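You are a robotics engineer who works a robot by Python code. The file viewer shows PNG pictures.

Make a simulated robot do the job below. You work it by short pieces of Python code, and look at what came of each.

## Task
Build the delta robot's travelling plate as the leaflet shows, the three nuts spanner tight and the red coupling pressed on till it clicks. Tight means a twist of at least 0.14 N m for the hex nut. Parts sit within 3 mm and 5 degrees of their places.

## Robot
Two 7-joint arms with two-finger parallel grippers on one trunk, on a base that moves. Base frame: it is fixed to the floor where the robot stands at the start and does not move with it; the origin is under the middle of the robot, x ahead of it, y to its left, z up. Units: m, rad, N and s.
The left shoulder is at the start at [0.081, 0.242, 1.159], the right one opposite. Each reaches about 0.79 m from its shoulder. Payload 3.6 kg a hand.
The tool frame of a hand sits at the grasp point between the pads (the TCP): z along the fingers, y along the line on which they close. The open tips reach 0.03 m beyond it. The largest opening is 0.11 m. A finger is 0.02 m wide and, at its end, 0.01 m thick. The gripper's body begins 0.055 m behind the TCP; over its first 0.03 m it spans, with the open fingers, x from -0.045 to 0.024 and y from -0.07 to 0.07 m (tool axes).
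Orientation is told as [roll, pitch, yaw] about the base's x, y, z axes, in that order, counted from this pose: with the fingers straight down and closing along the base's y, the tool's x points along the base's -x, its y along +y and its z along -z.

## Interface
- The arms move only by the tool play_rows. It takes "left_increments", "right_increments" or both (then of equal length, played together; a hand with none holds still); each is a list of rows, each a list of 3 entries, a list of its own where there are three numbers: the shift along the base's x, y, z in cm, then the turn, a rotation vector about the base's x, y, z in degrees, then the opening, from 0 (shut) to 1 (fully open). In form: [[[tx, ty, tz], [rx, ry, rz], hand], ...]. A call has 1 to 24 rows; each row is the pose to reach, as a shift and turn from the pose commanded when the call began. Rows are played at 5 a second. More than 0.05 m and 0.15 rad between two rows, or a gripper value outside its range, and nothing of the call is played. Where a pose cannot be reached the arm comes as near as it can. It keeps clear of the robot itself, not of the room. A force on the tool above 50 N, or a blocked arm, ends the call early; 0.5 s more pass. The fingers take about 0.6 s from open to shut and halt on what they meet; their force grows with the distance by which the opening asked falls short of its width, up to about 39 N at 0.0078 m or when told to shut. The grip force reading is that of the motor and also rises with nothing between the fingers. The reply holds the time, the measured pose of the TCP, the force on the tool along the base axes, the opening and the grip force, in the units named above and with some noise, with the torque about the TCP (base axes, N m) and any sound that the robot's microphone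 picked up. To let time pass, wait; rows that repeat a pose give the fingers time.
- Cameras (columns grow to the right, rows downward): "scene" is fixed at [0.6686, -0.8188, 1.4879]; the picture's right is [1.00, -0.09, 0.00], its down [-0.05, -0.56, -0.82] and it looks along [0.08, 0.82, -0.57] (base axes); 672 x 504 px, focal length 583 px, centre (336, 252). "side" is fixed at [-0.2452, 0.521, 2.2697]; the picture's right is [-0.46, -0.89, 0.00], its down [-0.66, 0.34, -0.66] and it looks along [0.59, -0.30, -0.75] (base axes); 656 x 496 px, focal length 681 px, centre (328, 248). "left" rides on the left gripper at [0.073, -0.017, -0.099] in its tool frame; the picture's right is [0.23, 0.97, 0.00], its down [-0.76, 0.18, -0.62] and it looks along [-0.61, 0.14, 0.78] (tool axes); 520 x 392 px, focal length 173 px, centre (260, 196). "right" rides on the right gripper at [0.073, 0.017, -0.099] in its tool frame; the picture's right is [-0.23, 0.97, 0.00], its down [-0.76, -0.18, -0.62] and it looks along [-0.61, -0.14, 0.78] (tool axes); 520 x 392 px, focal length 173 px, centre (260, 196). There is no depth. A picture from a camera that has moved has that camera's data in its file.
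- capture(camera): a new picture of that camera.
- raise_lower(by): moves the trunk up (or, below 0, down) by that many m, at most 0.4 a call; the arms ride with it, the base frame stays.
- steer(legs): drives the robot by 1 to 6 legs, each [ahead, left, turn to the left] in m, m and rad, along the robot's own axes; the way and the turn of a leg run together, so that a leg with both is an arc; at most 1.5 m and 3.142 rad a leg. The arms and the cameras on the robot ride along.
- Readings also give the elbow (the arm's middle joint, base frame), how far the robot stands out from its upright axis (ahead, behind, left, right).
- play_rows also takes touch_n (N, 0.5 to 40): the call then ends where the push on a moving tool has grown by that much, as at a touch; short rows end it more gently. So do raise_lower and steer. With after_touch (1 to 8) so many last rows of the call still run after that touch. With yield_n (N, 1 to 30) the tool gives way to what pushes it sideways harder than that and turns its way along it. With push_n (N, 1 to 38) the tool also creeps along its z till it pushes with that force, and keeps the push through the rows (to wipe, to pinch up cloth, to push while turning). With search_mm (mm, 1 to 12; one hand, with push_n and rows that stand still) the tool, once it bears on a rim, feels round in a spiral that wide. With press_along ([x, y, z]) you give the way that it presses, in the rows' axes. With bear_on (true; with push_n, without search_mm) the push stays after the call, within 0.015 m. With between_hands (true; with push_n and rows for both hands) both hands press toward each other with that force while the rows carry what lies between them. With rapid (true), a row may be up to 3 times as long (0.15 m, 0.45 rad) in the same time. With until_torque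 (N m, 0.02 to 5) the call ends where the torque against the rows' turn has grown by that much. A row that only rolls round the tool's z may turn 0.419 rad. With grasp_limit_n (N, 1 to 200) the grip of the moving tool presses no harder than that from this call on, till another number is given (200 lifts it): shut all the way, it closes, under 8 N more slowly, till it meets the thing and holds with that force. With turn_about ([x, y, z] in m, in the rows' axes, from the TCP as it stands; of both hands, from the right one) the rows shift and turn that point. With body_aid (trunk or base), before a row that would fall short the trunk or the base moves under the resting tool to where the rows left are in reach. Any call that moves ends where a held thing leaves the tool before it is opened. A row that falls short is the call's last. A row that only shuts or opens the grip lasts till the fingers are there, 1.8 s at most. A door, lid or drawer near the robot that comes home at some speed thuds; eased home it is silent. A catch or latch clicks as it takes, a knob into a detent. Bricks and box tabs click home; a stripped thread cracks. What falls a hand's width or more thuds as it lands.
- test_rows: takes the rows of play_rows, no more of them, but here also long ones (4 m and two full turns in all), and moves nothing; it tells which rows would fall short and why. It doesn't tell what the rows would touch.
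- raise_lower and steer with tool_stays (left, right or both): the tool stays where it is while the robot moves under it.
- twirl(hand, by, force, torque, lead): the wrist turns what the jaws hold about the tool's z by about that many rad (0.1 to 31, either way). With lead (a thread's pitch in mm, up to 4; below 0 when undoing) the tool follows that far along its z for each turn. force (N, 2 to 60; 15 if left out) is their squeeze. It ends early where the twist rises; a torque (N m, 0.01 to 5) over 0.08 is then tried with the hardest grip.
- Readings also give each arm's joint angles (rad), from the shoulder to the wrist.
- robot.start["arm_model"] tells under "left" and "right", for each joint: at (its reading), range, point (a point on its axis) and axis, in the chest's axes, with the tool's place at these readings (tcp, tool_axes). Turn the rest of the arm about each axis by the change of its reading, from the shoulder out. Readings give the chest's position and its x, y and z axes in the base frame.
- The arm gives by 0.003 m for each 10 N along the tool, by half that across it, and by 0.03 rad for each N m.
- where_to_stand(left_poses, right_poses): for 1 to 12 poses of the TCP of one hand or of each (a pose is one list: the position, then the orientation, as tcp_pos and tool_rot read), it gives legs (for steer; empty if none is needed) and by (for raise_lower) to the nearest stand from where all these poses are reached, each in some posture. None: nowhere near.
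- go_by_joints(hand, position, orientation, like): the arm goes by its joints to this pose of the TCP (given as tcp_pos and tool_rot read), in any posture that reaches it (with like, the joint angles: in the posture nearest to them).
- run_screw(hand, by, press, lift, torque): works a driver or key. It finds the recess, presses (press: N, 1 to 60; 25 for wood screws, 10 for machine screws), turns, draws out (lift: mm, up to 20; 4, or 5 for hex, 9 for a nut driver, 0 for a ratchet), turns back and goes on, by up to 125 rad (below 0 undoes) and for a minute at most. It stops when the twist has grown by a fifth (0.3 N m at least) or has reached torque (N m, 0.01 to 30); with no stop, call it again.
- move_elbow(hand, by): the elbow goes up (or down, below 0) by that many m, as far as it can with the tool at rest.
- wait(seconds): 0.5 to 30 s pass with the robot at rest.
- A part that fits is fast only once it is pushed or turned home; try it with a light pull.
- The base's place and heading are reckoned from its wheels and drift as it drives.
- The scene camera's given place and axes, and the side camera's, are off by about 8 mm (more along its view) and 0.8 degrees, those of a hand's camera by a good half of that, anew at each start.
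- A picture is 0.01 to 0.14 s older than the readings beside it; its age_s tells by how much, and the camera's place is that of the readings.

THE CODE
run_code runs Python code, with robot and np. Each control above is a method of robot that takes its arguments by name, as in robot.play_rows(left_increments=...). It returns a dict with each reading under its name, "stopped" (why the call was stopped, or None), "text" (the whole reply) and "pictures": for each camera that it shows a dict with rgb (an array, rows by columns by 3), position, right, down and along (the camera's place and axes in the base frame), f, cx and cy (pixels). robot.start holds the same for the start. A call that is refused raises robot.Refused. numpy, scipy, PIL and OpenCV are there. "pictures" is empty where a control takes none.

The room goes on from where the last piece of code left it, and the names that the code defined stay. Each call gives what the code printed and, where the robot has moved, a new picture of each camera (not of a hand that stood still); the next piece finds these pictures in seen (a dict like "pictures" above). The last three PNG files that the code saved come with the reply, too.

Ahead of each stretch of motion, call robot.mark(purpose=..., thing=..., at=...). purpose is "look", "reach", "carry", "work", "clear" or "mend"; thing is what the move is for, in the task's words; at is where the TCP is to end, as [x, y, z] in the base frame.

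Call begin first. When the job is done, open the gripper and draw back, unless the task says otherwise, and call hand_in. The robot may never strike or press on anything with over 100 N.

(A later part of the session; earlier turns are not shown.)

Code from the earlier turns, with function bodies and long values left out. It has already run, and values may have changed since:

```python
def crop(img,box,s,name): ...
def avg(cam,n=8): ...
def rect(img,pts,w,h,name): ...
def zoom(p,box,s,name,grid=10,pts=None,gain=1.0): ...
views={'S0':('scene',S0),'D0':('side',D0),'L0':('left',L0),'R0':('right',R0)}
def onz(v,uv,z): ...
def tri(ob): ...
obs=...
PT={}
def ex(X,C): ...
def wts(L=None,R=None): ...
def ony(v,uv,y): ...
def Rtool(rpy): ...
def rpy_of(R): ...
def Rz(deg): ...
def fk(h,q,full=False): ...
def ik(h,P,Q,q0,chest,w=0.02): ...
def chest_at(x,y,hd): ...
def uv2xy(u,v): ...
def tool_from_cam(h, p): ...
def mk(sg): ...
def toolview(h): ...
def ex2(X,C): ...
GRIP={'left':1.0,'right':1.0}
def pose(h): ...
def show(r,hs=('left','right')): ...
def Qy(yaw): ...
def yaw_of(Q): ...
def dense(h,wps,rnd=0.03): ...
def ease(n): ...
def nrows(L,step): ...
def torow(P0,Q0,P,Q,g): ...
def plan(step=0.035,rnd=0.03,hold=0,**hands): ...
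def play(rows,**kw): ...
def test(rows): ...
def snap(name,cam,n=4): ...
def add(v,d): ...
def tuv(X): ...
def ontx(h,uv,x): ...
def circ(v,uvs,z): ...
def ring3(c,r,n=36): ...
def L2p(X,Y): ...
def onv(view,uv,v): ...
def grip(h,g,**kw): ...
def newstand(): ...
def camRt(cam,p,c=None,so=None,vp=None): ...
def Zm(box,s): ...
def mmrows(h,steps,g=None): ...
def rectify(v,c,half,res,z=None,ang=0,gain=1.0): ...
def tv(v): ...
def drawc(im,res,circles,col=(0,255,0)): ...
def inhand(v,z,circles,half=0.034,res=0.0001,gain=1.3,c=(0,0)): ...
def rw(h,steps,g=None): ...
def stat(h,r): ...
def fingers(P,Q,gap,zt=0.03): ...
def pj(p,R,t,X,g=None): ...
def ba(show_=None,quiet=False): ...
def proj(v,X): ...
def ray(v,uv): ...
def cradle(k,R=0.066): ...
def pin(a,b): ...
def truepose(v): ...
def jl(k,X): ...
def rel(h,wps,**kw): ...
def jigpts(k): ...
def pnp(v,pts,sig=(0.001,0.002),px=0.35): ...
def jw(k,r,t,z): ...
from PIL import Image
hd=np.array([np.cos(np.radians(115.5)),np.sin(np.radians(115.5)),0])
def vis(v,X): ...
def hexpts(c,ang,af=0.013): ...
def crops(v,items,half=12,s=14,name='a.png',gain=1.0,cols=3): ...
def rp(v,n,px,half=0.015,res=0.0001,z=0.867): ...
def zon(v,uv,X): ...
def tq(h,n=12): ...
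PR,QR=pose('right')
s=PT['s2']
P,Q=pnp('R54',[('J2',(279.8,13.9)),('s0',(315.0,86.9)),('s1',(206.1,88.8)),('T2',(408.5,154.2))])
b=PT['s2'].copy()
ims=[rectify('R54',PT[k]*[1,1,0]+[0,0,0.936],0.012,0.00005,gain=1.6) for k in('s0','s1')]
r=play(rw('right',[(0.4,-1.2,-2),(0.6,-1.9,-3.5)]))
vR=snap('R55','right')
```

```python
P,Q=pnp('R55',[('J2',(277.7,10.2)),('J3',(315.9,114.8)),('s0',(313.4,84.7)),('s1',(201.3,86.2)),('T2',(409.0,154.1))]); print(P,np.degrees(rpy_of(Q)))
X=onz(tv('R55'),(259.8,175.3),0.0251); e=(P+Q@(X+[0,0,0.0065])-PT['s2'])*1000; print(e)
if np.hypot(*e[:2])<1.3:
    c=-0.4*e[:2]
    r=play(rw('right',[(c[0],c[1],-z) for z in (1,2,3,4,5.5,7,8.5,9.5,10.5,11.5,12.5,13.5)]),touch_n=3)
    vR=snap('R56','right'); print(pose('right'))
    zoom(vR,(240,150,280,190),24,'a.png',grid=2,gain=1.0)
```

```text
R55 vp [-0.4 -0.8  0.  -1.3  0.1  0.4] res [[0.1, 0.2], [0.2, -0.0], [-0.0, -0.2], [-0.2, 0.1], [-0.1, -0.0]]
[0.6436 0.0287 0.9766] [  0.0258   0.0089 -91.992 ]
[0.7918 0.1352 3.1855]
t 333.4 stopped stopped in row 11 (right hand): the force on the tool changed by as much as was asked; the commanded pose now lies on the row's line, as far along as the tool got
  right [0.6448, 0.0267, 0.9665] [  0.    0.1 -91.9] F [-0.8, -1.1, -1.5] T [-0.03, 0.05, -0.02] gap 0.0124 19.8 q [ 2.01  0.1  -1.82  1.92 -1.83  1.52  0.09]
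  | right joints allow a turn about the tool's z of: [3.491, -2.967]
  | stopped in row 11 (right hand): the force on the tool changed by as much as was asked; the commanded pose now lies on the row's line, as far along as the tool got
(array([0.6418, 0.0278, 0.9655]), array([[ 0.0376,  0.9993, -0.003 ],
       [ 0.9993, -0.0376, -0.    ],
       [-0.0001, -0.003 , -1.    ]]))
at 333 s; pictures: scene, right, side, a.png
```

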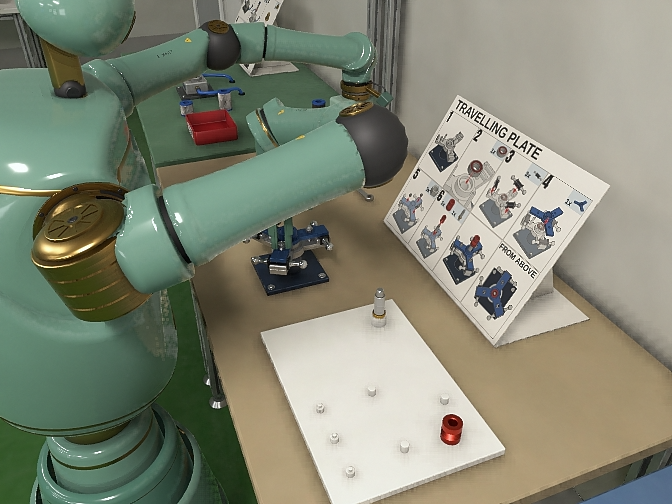

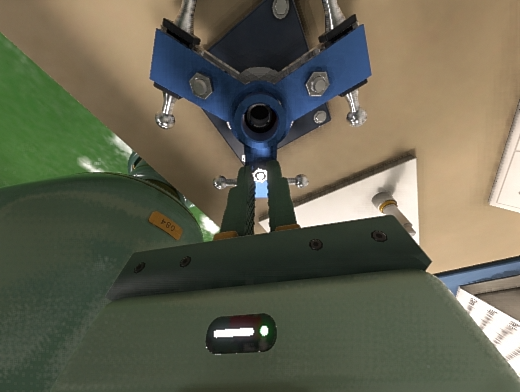

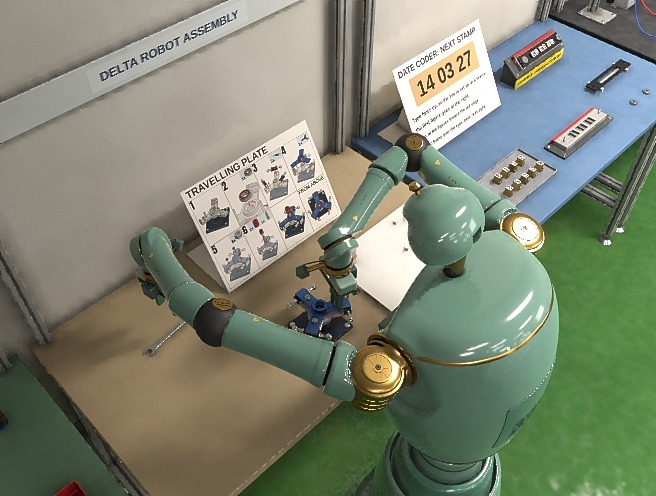

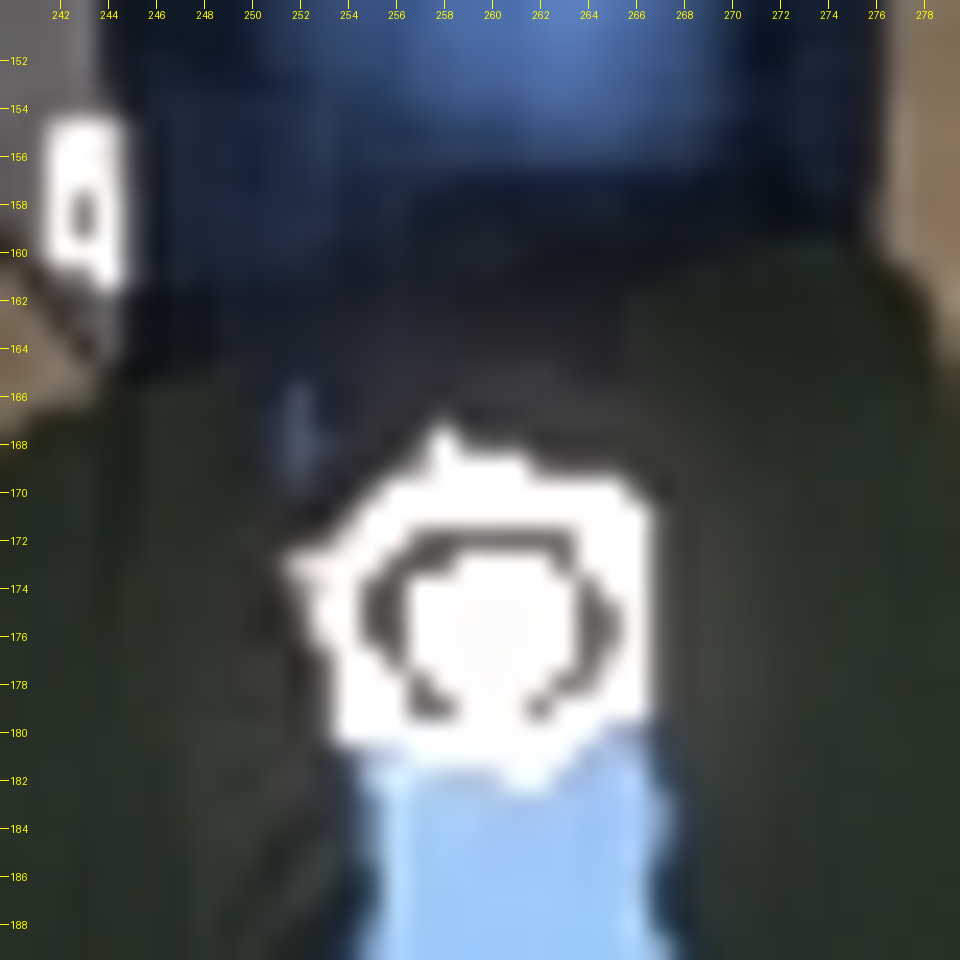

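```python
robot.mark(purpose='work',thing='nut',at=[PT['s2'][0],PT['s2'][1],0.9615])
r=robot.twirl(hand='right',by=27,force=20,torque=0.08,lead=1.25); show(r,['right'])
tot=r['fingers rolled']
if r['stopped'] is None and tot<26.5 and r['right_tcp_pos'][2]>0.9605:
    r=robot.twirl(hand='right',by=27.5-tot,force=20,torque=0.08,lead=1.25); show(r,['right'])
GRIP['right']=0.19
vR=snap('R57','right',n=6); print(pose('right'))
zoom(vR,(244,156,276,188),30,'a.png',grid=2,gain=1.1)
```

```text
t 395.9 stopped None
  right [0.6434, 0.027, 0.9635] [-0.3 -0.5 86.5] F [-0.3, -0.1, 0.6] T [-0.02, 0.0, 0.0] gap 0.0213 0.1 q [ 1.6   0.13 -1.46  1.92 -2.4   2.1   3.  ]
  | fingers rolled: 21.991
  | strokes: 8
t 416.9 stopped the twist at the wrist rose to the torque asked for
  right [0.6426, 0.0275, 0.9625] [  0.1   0.  157.9] F [0.9, -0.4, 0.6] T [0.03, -0.02, 0.02] gap 0.0213 0.1 q [ 1.78  0.13 -1.63  1.91 -2.12  1.82  1.9 ]
  | fingers rolled: 2.321
  | strokes: 3
  | stopped: the twist at the wrist rose to the torque asked for
(array([0.643 , 0.0286, 0.9637]), array([[ 0.9255, -0.3787, -0.0003],
       [-0.3787, -0.9255, -0.0017],
       [ 0.0004,  0.0017, -1.    ]]))
at 417 s; pictures: scene, right, side, a.png
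```

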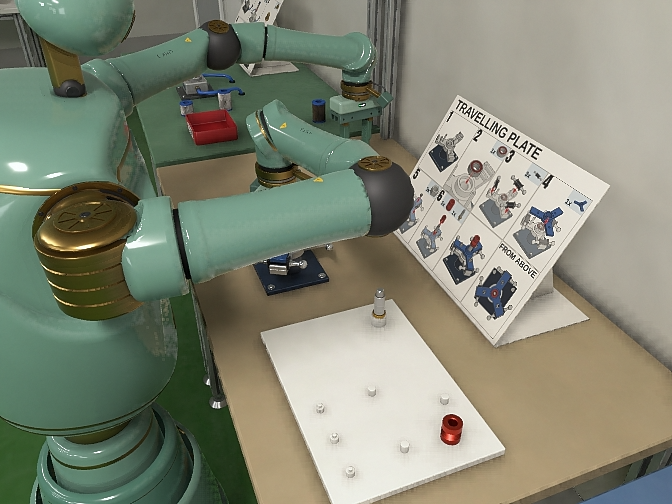

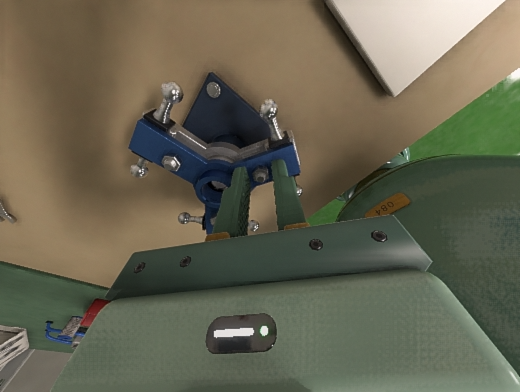

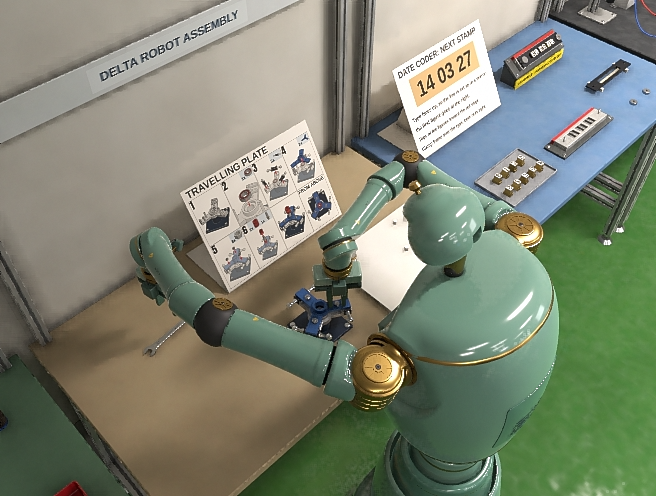

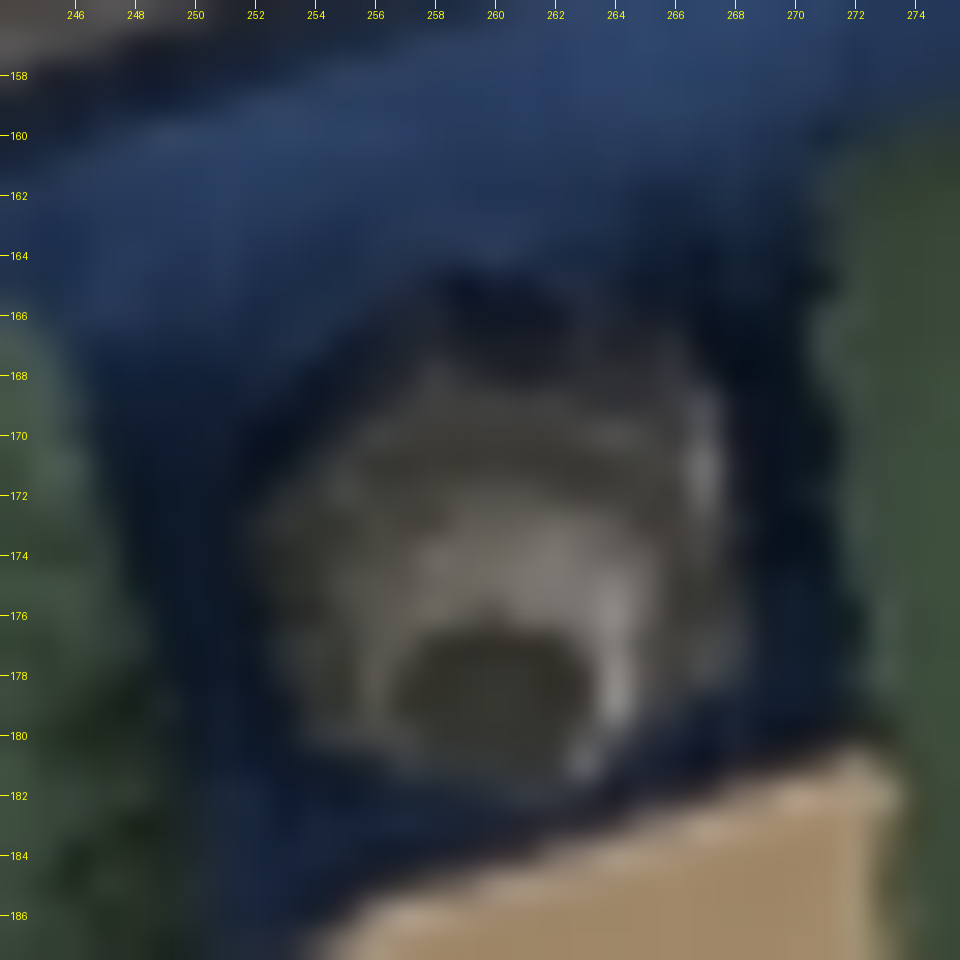

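```python
vL=snap('L21','left',n=10); print(pose('left'))
c=PT['ring']+0.07*hd; c[2]=0.856
im=rectify('L21',c,0.1,0.0002,ang=115.5,gain=1.8)[:,350:650]
cands=[]
for v,(cam,p) in views.items():
    if cam in('left','right'):
        uv,d=vis(v,PT['ring']); R,t=camRt(cam,p)
        if 10<uv[0]<510 and 10<uv[1]<260 and (R.T@(PT['ring']-t))[2]>0: cands.append((round(float(d),3),v,np.round(uv).tolist(),round(float(np.degrees(np.arccos((t-PT['ring'])[2]/d))))))
print(sorted(cands))
ims=[im]+[rectify(v,c,0.1,0.0002,ang=115.5,gain=1.4)[:,350:650] for d,v,_,_ in [x for x in sorted(cands) if x[1] not in('L20','L21')][:3]]
Image.fromarray(np.hstack(ims)).save('a.png')
zoom(vL,(255,55,300,105),20,'b.png',grid=5,gain=1.8)
```

```text
(array([0.8202, 0.3973, 0.9736]), array([[ 0.4351, -0.9004, -0.0026],
       [-0.9003, -0.4351, -0.0071],
       [ 0.0052,  0.0054, -1.    ]]))
[(0.154, 'L3', [147.0, 101.0], 31), (0.188, 'L4', [177.0, 94.0], 24), (0.205, 'L2', [179.0, 90.0], 23), (0.205, 'L6', [124.0, 188.0], 51), (0.224, 'L20', [278.0, 76.0], 6), (0.224, 'L21', [277.0, 76.0], 6), (0.233, 'L5', [158.0, 171.0], 42), (0.24, 'L13', [365.0, 234.0], 57), (0.24, 'L14', [363.0, 233.0], 56), (0.27, 'L12', [346.0, 209.0], 48), (0.27, 'L7', [200.0, 155.0], 31), (0.397, 'L17', [341.0, 259.0], 61), (0.397, 'L18', [341.0, 259.0], 61), (0.397, 'L19', [341.0, 258.0], 61), (0.401, 'L16', [339.0, 255.0], 60), (0.403, 'L11', [481.0, 205.0], 62), (0.406, 'L8', [220.0, 245.0], 55), (0.41, 'L10', [471.0, 200.0], 61), (0.413, 'R19', [452.0, 225.0], 61), (0.414, 'R17', [451.0, 224.0], 61), (0.416, 'R20', [446.0, 219.0], 62), (0.416, 'R22', [447.0, 219.0], 62), (0.416, 'R23', [448.0, 219.0], 62), (0.417, 'L15', [335.0, 245.0], 57), (0.417, 'R11', [451.0, 215.0], 62), (0.417, 'R14', [447.0, 219.0], 62), (0.417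, 'R15', [447.0, 219.0], 62), (0.417, 'R16', [447.0, 219.0], 62), (0.418, 'R10', [448.0, 219.0], 62), (0.418, 'R13', [446.0, 218.0], 62), (0.418, 'R21', [449.0, 218.0], 62), (0.418, 'R9', [446.0, 217.0], 62), (0.419, 'R18', [451.0, 226.0], 61), (0.42, 'R12', [447.0, 219.0], 62), (0.421, 'L9', [460.0, 192.0], 58), (0.433, 'R50', [124.0, 237.0], 62), (0.435, 'R8', [430.0, 206.0], 58), (0.53, 'L1', [355.0, 154.0], 37), (0.656, 'L0', [264.0, 230.0], 50), (0.799, 'R0', [439.0, 195.0], 57)]
at 417 s; pictures: a.png, b.png
```

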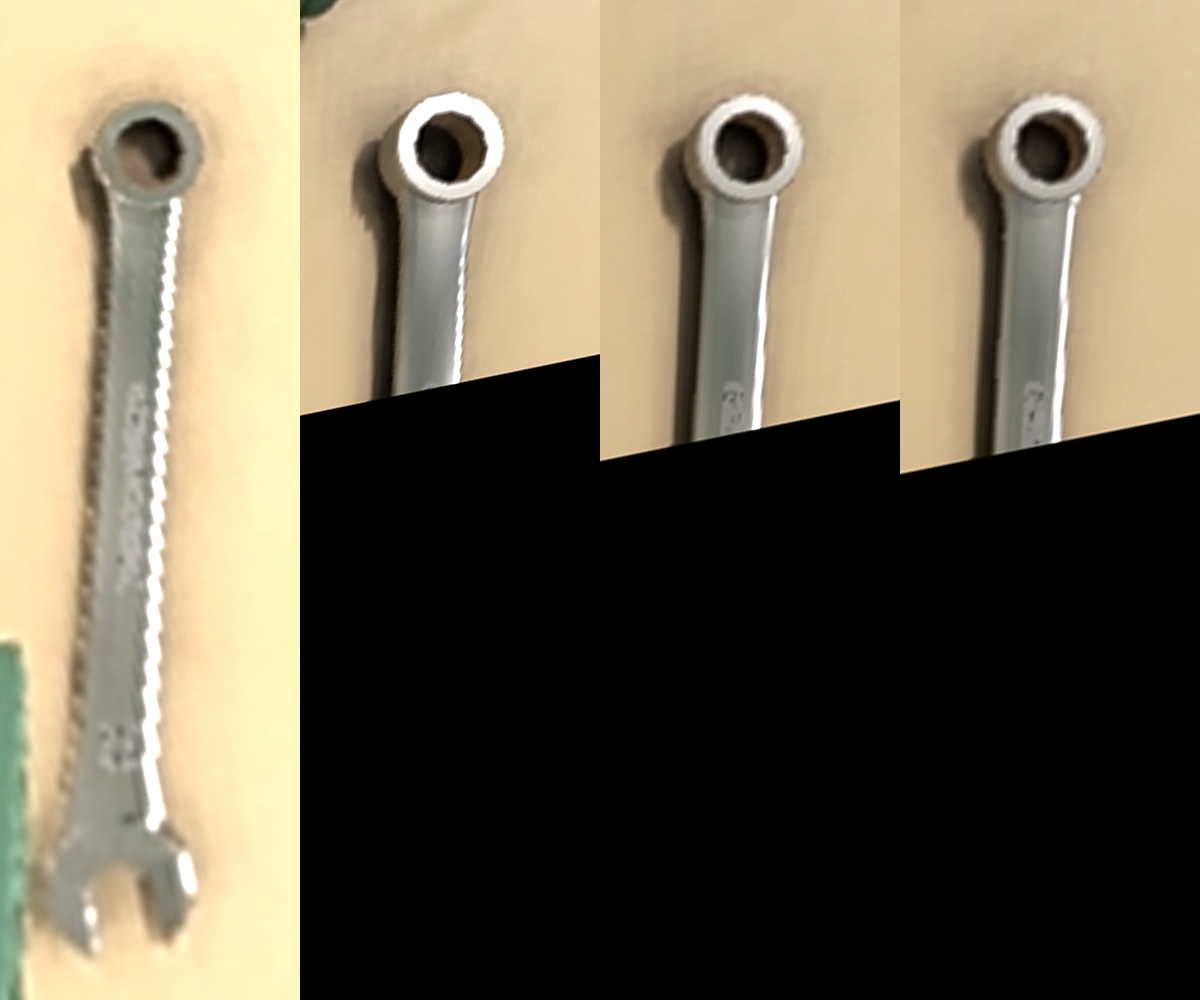

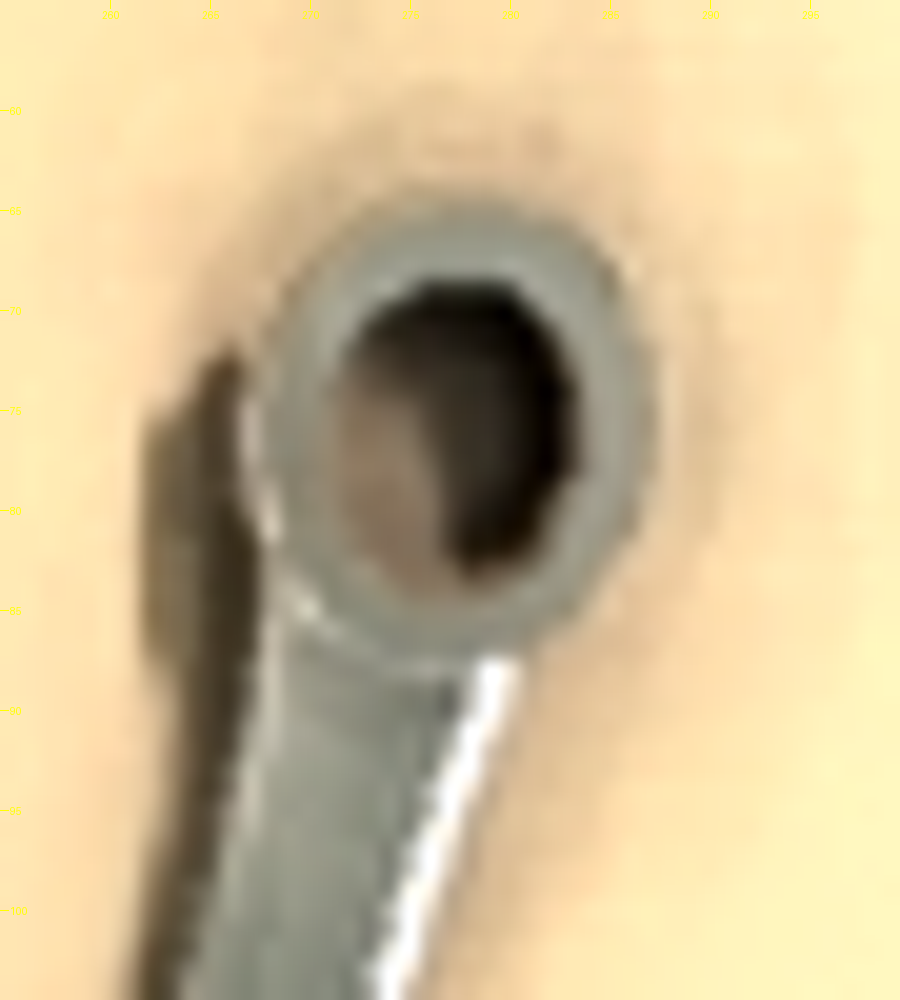

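```python
hd=np.array([np.cos(np.radians(112.7)),np.sin(np.radians(112.7)),0])
ims=[]
for v in ['L6','L5','L13','L3']:
    uv=proj(v,PT['ring']+0.03*hd); b=(int(uv[0])-55,int(uv[1])-45,int(uv[0])+55,int(uv[1])+45)
    ims.append(np.array(zoom(views[v][1],b,6,'tmp.jpg',gain=1.3)))
Image.fromarray(np.vstack([np.hstack(ims[:2]),np.hstack(ims[2:])])).save('a.png')
im=rectify('L3',PT['ring']*[1,1,0]+[0,0,0.859],0.016,0.00004,ang=112.7,gain=1.0); Image.fromarray(im).save('b.png')
print(obs['ring'])
```

```text
{'S0': (368.9, 196.1), 'D0': (192.9, 311), 'R0': (438.6, 194.2), 'L1': (354.7, 154.2), 'L2': (179, 90.3), 'L3': (147.1, 100.6), 'L4': (176.8, 93.7), 'L9': (459.75, 192.125)}
at 417 s; pictures: a.png, b.png
```

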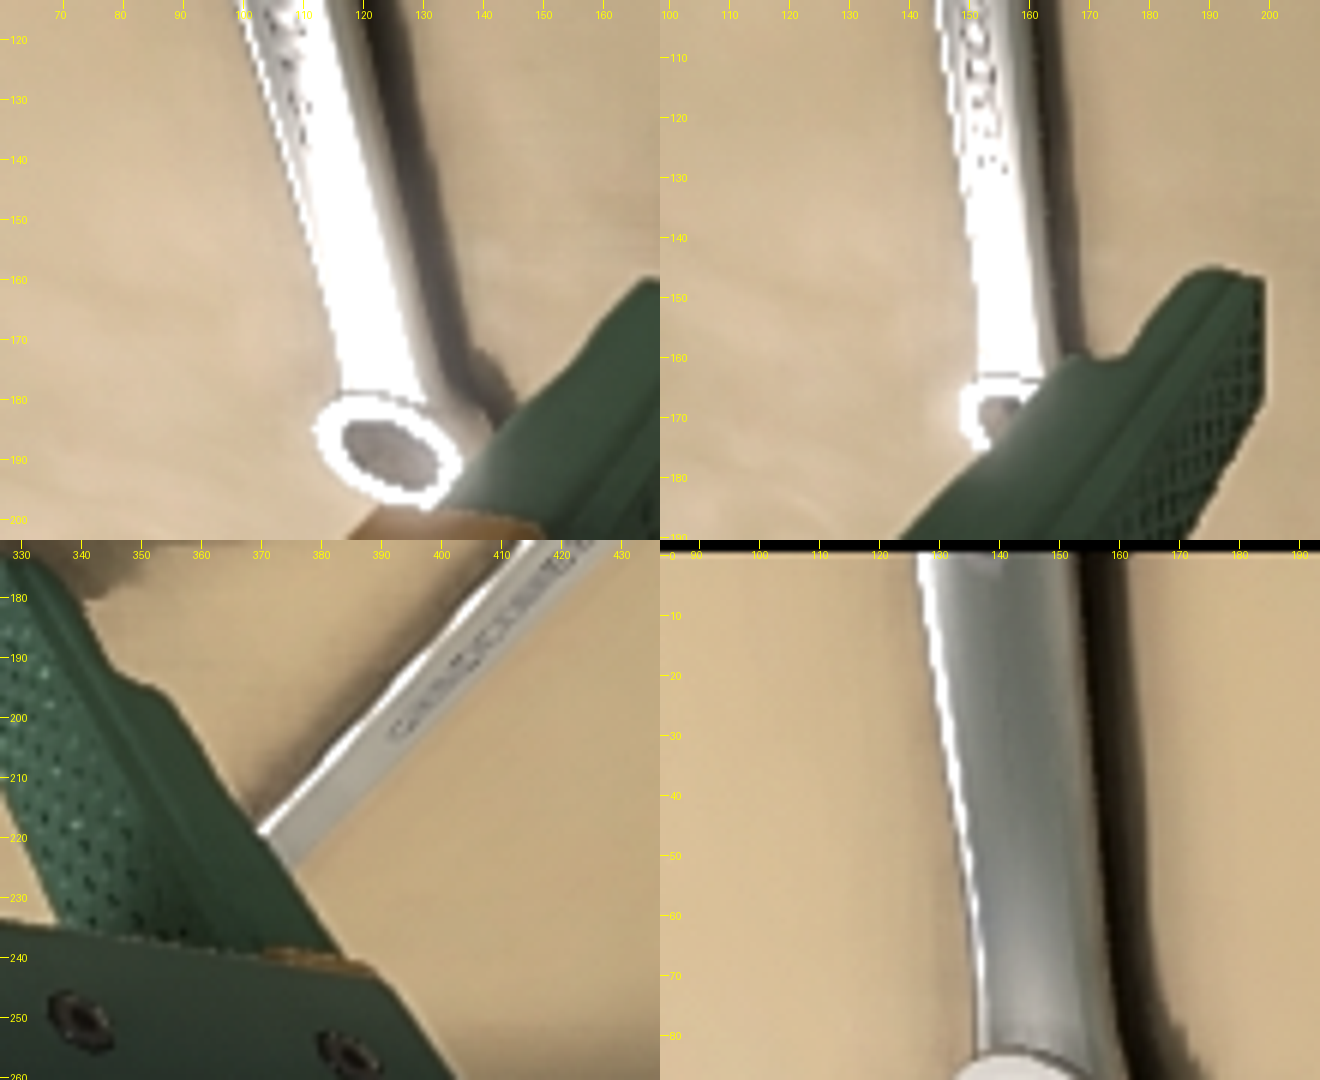

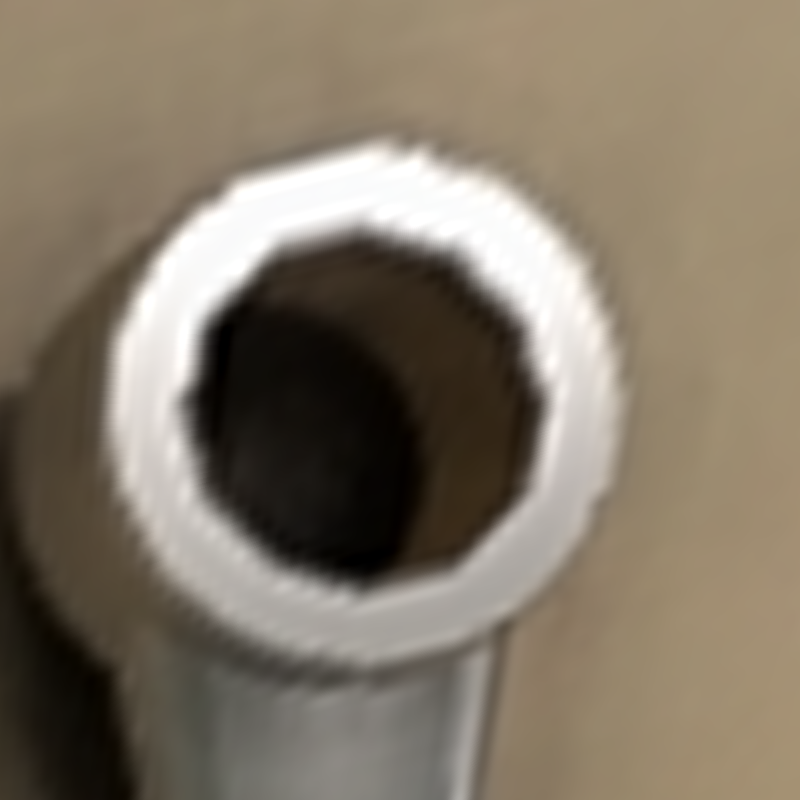

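```python
ims=[]
for v,k in [('R35','T2'),('R37','T1'),('R38','T1'),('R48','T2'),('R54','T2'),('R57','T1')]:
    X=PT[k]; pts=[proj(v,X*[1,1,0]+[0,0,z]) for z in (0.861,0.852,0.850,0.848)]
    uv=pts[0]; b=(int(uv[0])-14,int(uv[1])-16,int(uv[0])+14,int(uv[1])+12)
    ims.append(np.array(zoom(views[v][1],b,15,'tmp.jpg',grid=5,gain=1.5,pts=pts)))
Image.fromarray(np.vstack([np.hstack(ims[:3]),np.hstack(ims[3:])])).save('a.png')
o=dict(obs['ring']); o['L21']=(277.3,76.0); o['L6']=(123.7,188.6)
X=tri({k:v for k,v in o.items() if k[0]=='L' and k not in('L9',)}); print(X,{k:np.round(proj(k,X)-v,1).tolist() for k,v in o.items()})
for v in ['L3','L6','L13','L14']: print(v,truepose(v)[0])
```

```text
[0.847  0.3374 0.8567] {'S0': [-0.1, 0.1], 'D0': [0.1, 0.1], 'R0': [0.3, 0.5], 'L1': [0.3, -0.0], 'L2': [-0.1, 0.3], 'L3': [-0.0, 0.4], 'L4': [-0.1, 0.3], 'L9': [-0.0, 0.3], 'L21': [0.2, -0.3], 'L6': [0.5, -0.5]}
L3 [0.9435 0.3413 0.8825]
L6 [0.9403 0.429  0.8815]
L13 [0.7019 0.3304 0.883 ]
L14 [0.703  0.3312 0.8835]
at 417 s; pictures: a.png
```

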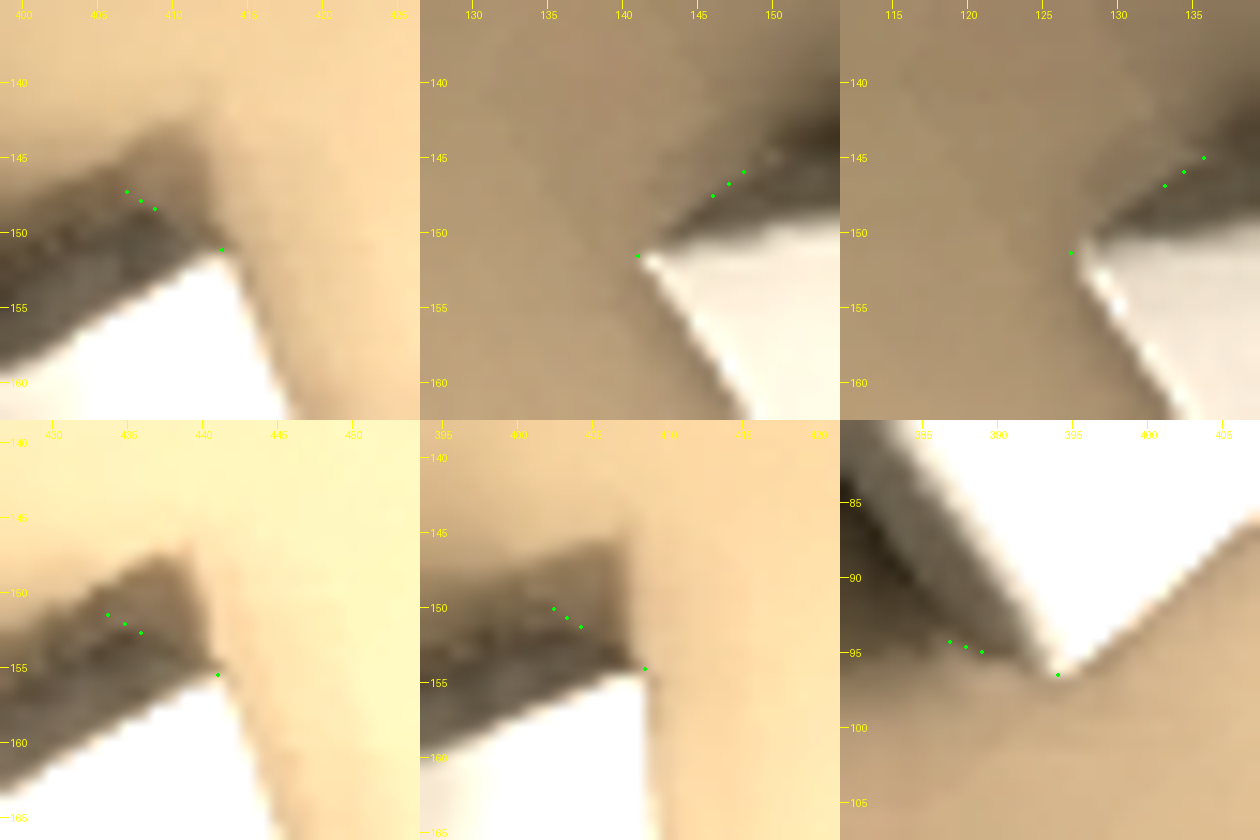

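```python
PL,QL=pose('left'); PR,QR=pose('right')
SG=PT['ring']+0.060*hd; print(SG)
rows=plan(left=[([SG[0],SG[1],0.92],112.7,0.3),([SG[0],SG[1],0.892],112.7,0.28)],
          right=[(PR+[0,0,0.045],160,0.19),([0.72,-0.10,1.02],215,0.3),([0.79,-0.23,1.01],270,0.35)],step=0.04,rnd=0.02)
t=test(rows)
if 'every row' in t:
    robot.mark(purpose='reach',thing='spanner',at=[SG[0],SG[1],0.892])
    r=play(rows)
    vL=snap('L22','left',n=6); print(pose('left'))
    P,Q=truepose('L22')
    im=inhand('L22',P[2]-0.8555,[(0,0,0.001),(-0.06,0,0.0074)],half=0.09,res=0.00015,gain=1.6); Image.fromarray(im[:,400:800]).save('a.png')
```

```text
[0.8237 0.3929 0.8564]
18 rows: every row is in reach
t 421.1 stopped None
  left [0.8228, 0.3923, 0.8929] [ -0.1  -0.2 112.5] F [-0.8, 0.9, 0.6] T [0.03, 0.04, -0.01] gap 0.0309 0.1 q [ 1.77  0.48 -2.04  0.78  2.37 -1.52  2.33]
  right [0.7901, -0.2306, 1.0105] [ -0.2   0.1 -89.4] F [-0.5, 0.2, 1.0] T [0.01, -0.04, -0.01] gap 0.0384 0.1 q [ 2.15  1.02 -1.93  2.12 -1.93  1.76 -0.76]
  | left joints allow a turn about the tool's z of: [5.411, -0.873]
  | right joints allow a turn about the tool's z of: [3.84, -2.269]
(array([0.8226, 0.3937, 0.8921]), array([[ 0.385 , -0.9229,  0.0016],
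       [-0.9229, -0.385 ,  0.0045],
       [-0.0036, -0.0033, -1.    ]]))
at 421 s; pictures: scene, right, left, side, a.png
```

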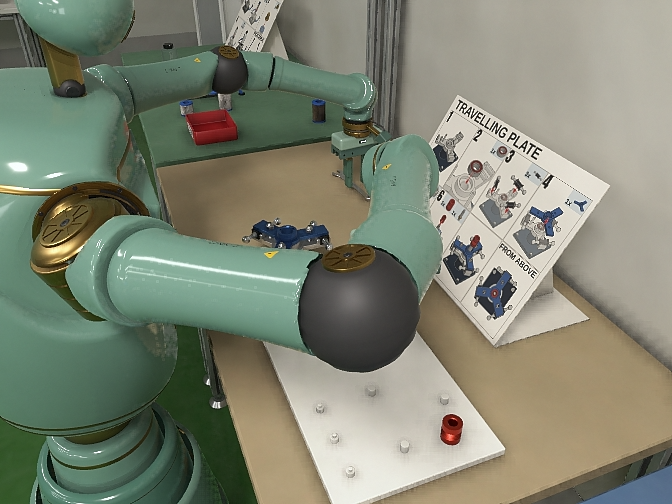

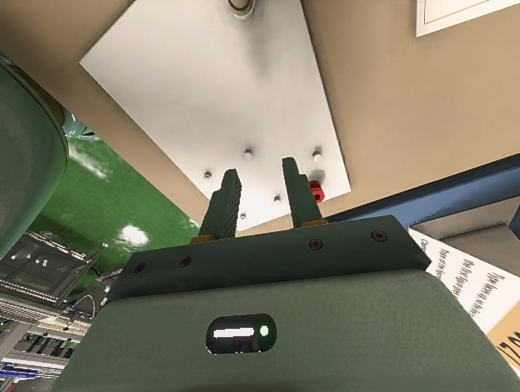

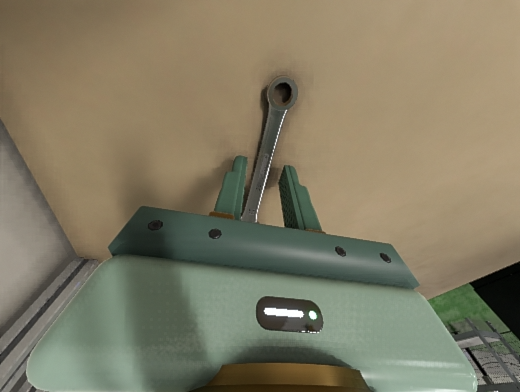

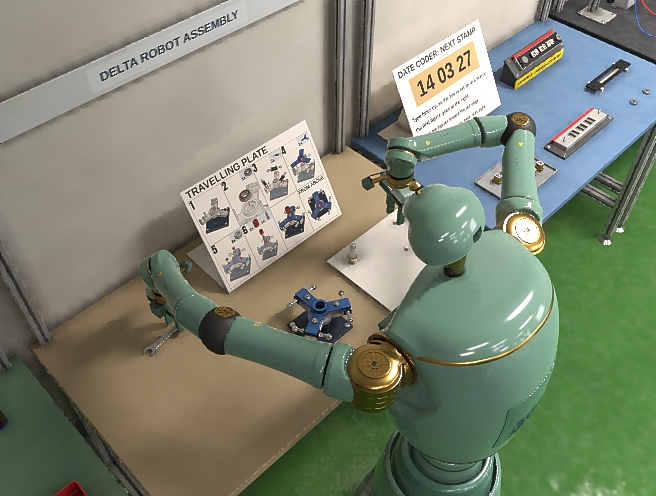

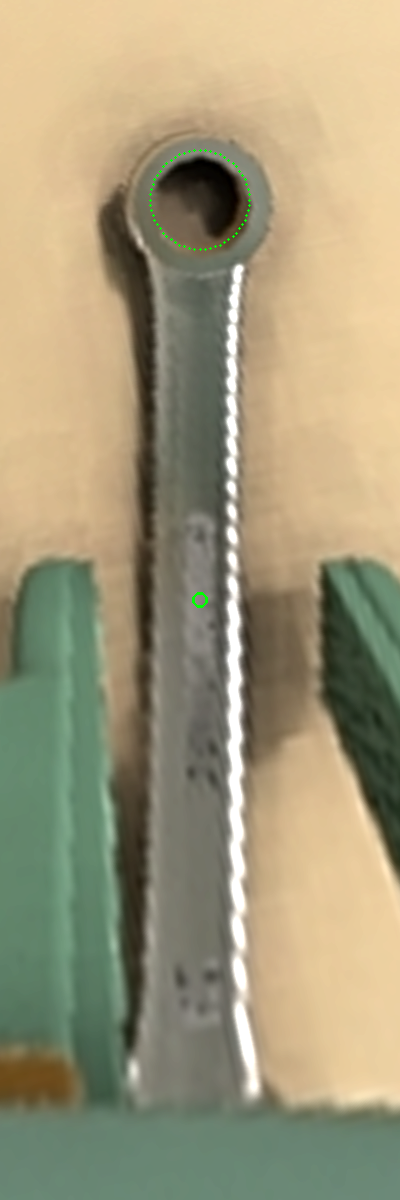

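```python
robot.mark(purpose='reach',thing='spanner',at=[SG[0],SG[1],0.8795])
r=play(rw('left',[(0,0,-z) for z in (4,7.5,9.5,10.7,11.7,12.7,13.7,14.7,15.7)],0.25),touch_n=2.5)
vL=snap('L23','left',n=6); print(pose('left'))
im=inhand('L23',0.023,[(0,0,0.001),(-0.06,0,0.0074)],half=0.09,res=0.00015,gain=1.6); Image.fromarray(im[:,400:800]).save('a.png')
```

```text
t 423.4 stopped stopped in row 9 (left hand): the force on the tool changed by as much as was asked; the commanded pose now lies on the row's line, as far along as the tool got
  left [0.8225, 0.3912, 0.8803] [ -0.1  -0.2 112.5] F [-0.4, 0.7, 0.5] T [0.01, 0.0, 0.04] gap 0.027 0.0 q [ 1.75  0.47 -2.03  0.76  2.35 -1.5   2.31]
  | left joints allow a turn about the tool's z of: [5.411, -0.698]
  | stopped in row 9 (left hand): the force on the tool changed by as much as was asked; the commanded pose now lies on the row's line, as far along as the tool got
(array([0.8237, 0.3932, 0.88  ]), array([[ 0.384 , -0.9233, -0.0006],
       [-0.9233, -0.384 ,  0.0037],
       [-0.0037, -0.0009, -1.    ]]))
at 423 s; pictures: scene, left, side, a.png
```

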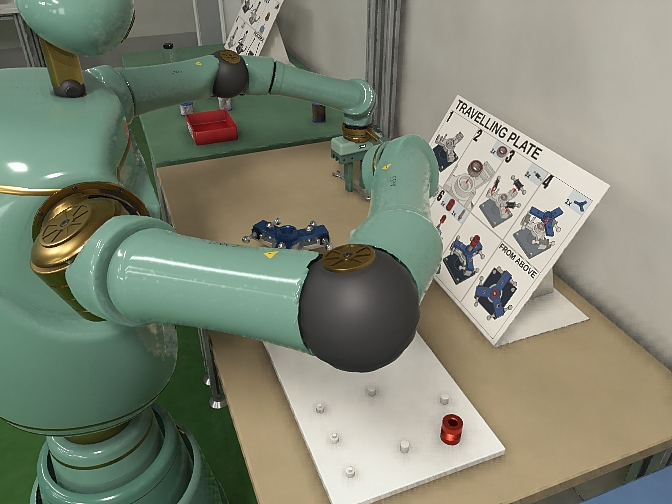

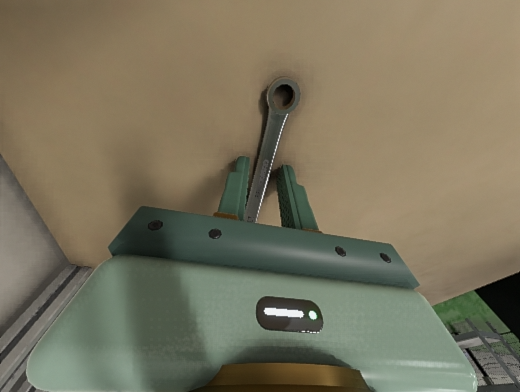

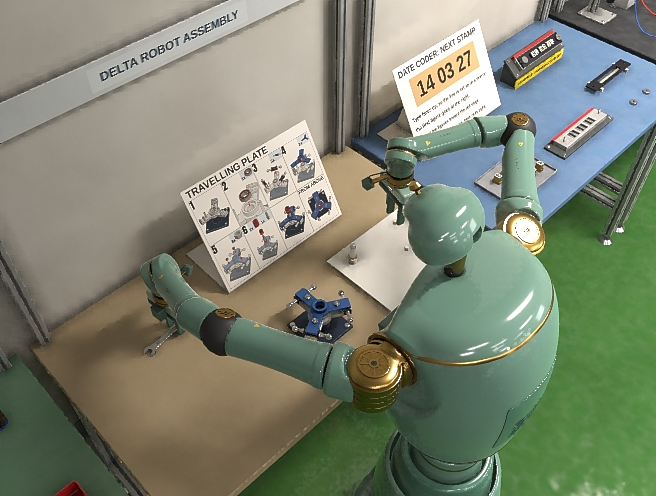

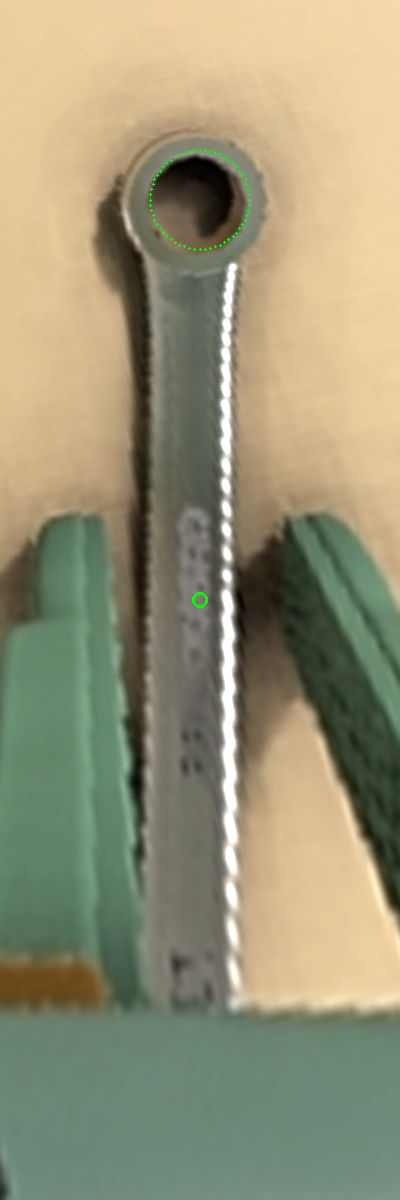

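```python
r=play(rw('left',[(0,0,0.3)]*4,0.0),grasp_limit_n=200); print(r.get('left_mean force'))
vL=snap('L24','left',n=6); print(pose('left'))
im=inhand('L24',0.0235,[(0,0,0.001),(-0.06,0,0.0074)],half=0.09,res=0.00015,gain=1.6); Image.fromarray(im[:,400:800]).save('a.png')
# reach tests
PL,QL=pose('left')
def ud(a): return np.array([np.cos(np.radians(a)),np.sin(np.radians(a)),0])
def sp(k,a,z,d=0.06): 
    X=PT['s%d'%k]+d*ud(a); X[2]=z; return X
wp=[(PL+[0,0,0.1],112.5),(sp(1,81.5,0.985),81.5),(sp(1,81.5,0.96),81.5),(sp(1,50,0.96),50),(sp(1,25,0.96),25),(sp(0,45,0.985),45),(sp(0,45,0.96),45),(sp(0,-10,0.96),-10),(sp(2,-22,0.96),-22),(sp(2,-70,0.96),-70)]
rows={'left_increments':[torow(PL,QL,P,Qy(a),0) for P,a in wp]}; test(rows)
```

```text
t 424.6 stopped None
  left [0.8223, 0.3924, 0.8801] [  0.   -0.2 112.5] F [-0.1, -0.1, -0.3] T [0.03, -0.01, -0.03] gap 0.0122 39.4 q [ 1.74  0.47 -2.03  0.75  2.35 -1.5   2.31]
  | left joints allow a turn about the tool's z of: [5.411, -0.698]
[0.22, 0.13, 0.11]
(array([0.8241, 0.3929, 0.88  ]), array([[ 0.3844, -0.9232, -0.001 ],
       [-0.9232, -0.3844,  0.0035],
       [-0.0037, -0.0004, -1.    ]]))
10 rows: left hand would fall short: row 10 (row 10: joint 5, 7 at its end (1 is at the shoulder); short by 0.028 m and 2.985 rad; another posture of the arm reaches the last pose; with body_aid the robot looks for a place from which the rows are in reach)
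at 425 s; pictures: scene, left, side, a.png
```

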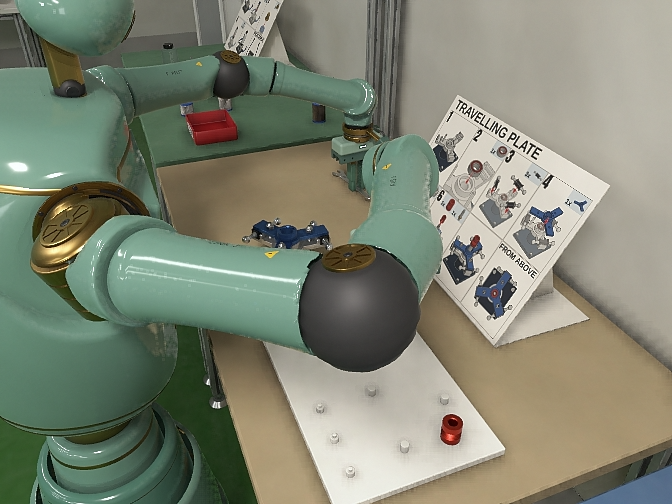

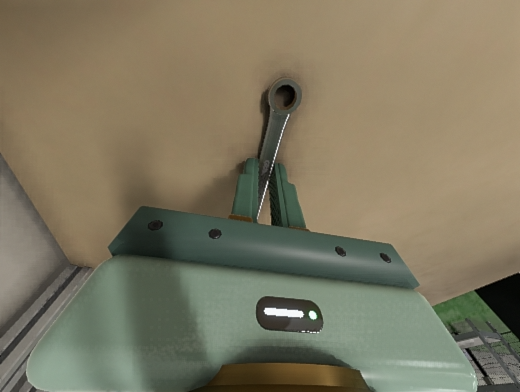

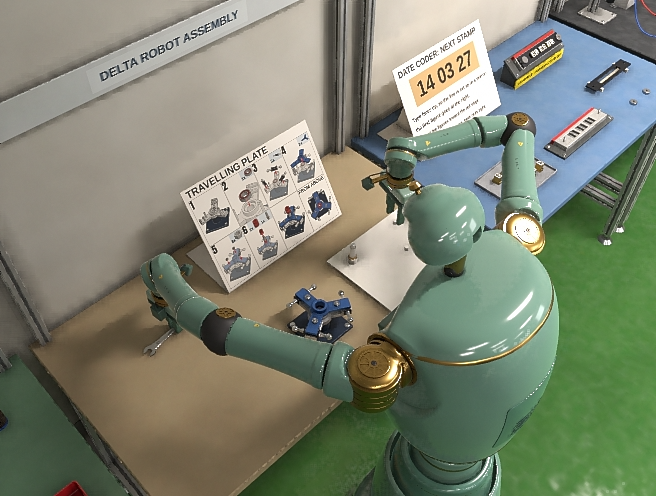

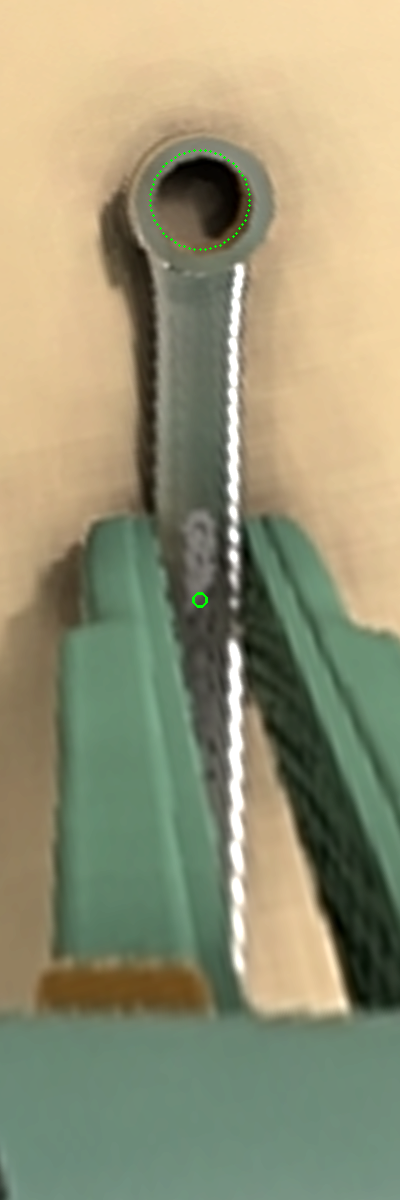

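```python
SP_HOME=(PL.copy(),QL.copy())
X=sp(1,81.5,0.978,0.0596)
rows=plan(left=[(PL+[0,0,0.04],112.5,0),([0.78,0.34,0.99],105,0),(X+[0.02,0.025,0.014],84,0),(X,81.5,0)],step=0.035,rnd=0.025)
t=test(rows)
if 'every row' in t:
    robot.mark(purpose='carry',thing='spanner',at=list(X))
    r=play(rows)
    vL=snap('L25','left',n=6); print(pose('left'))
    zoom(vL,(255,65,315,125),16,'a.png',grid=5,gain=1.3)
    crops('L25',['J0','J1','s0','s1','s2','J3'],name='b.png',gain=1.3)
```

```text
13 rows: every row is in reach
t 428.2 stopped None
  left [0.6304, 0.1588, 0.978] [-0.2  0.2 81.6] F [-0.2, -0.3, -0.6] T [-0.01, -0.01, 0.04] gap 0.0122 39.1 q [ 2.23  0.71 -2.07  2.22  2.19 -1.45  2.91]
  | left joints allow a turn about the tool's z of: [6.283, -0.349]
(array([0.6306, 0.1596, 0.9777]), array([[-0.1409, -0.99  ,  0.0018],
       [-0.99  ,  0.1409, -0.0029],
       [ 0.0026, -0.0022, -1.    ]]))
J0 [294.7 -61. ]
J1 [301.8  87.8]
s0 [172.4  49.3]
s1 [282.9  93.1]
s2 [262.5 -95.8]
J3 [175.4 -20.4]
at 428 s; pictures: scene, left, side, a.png, b.png
```

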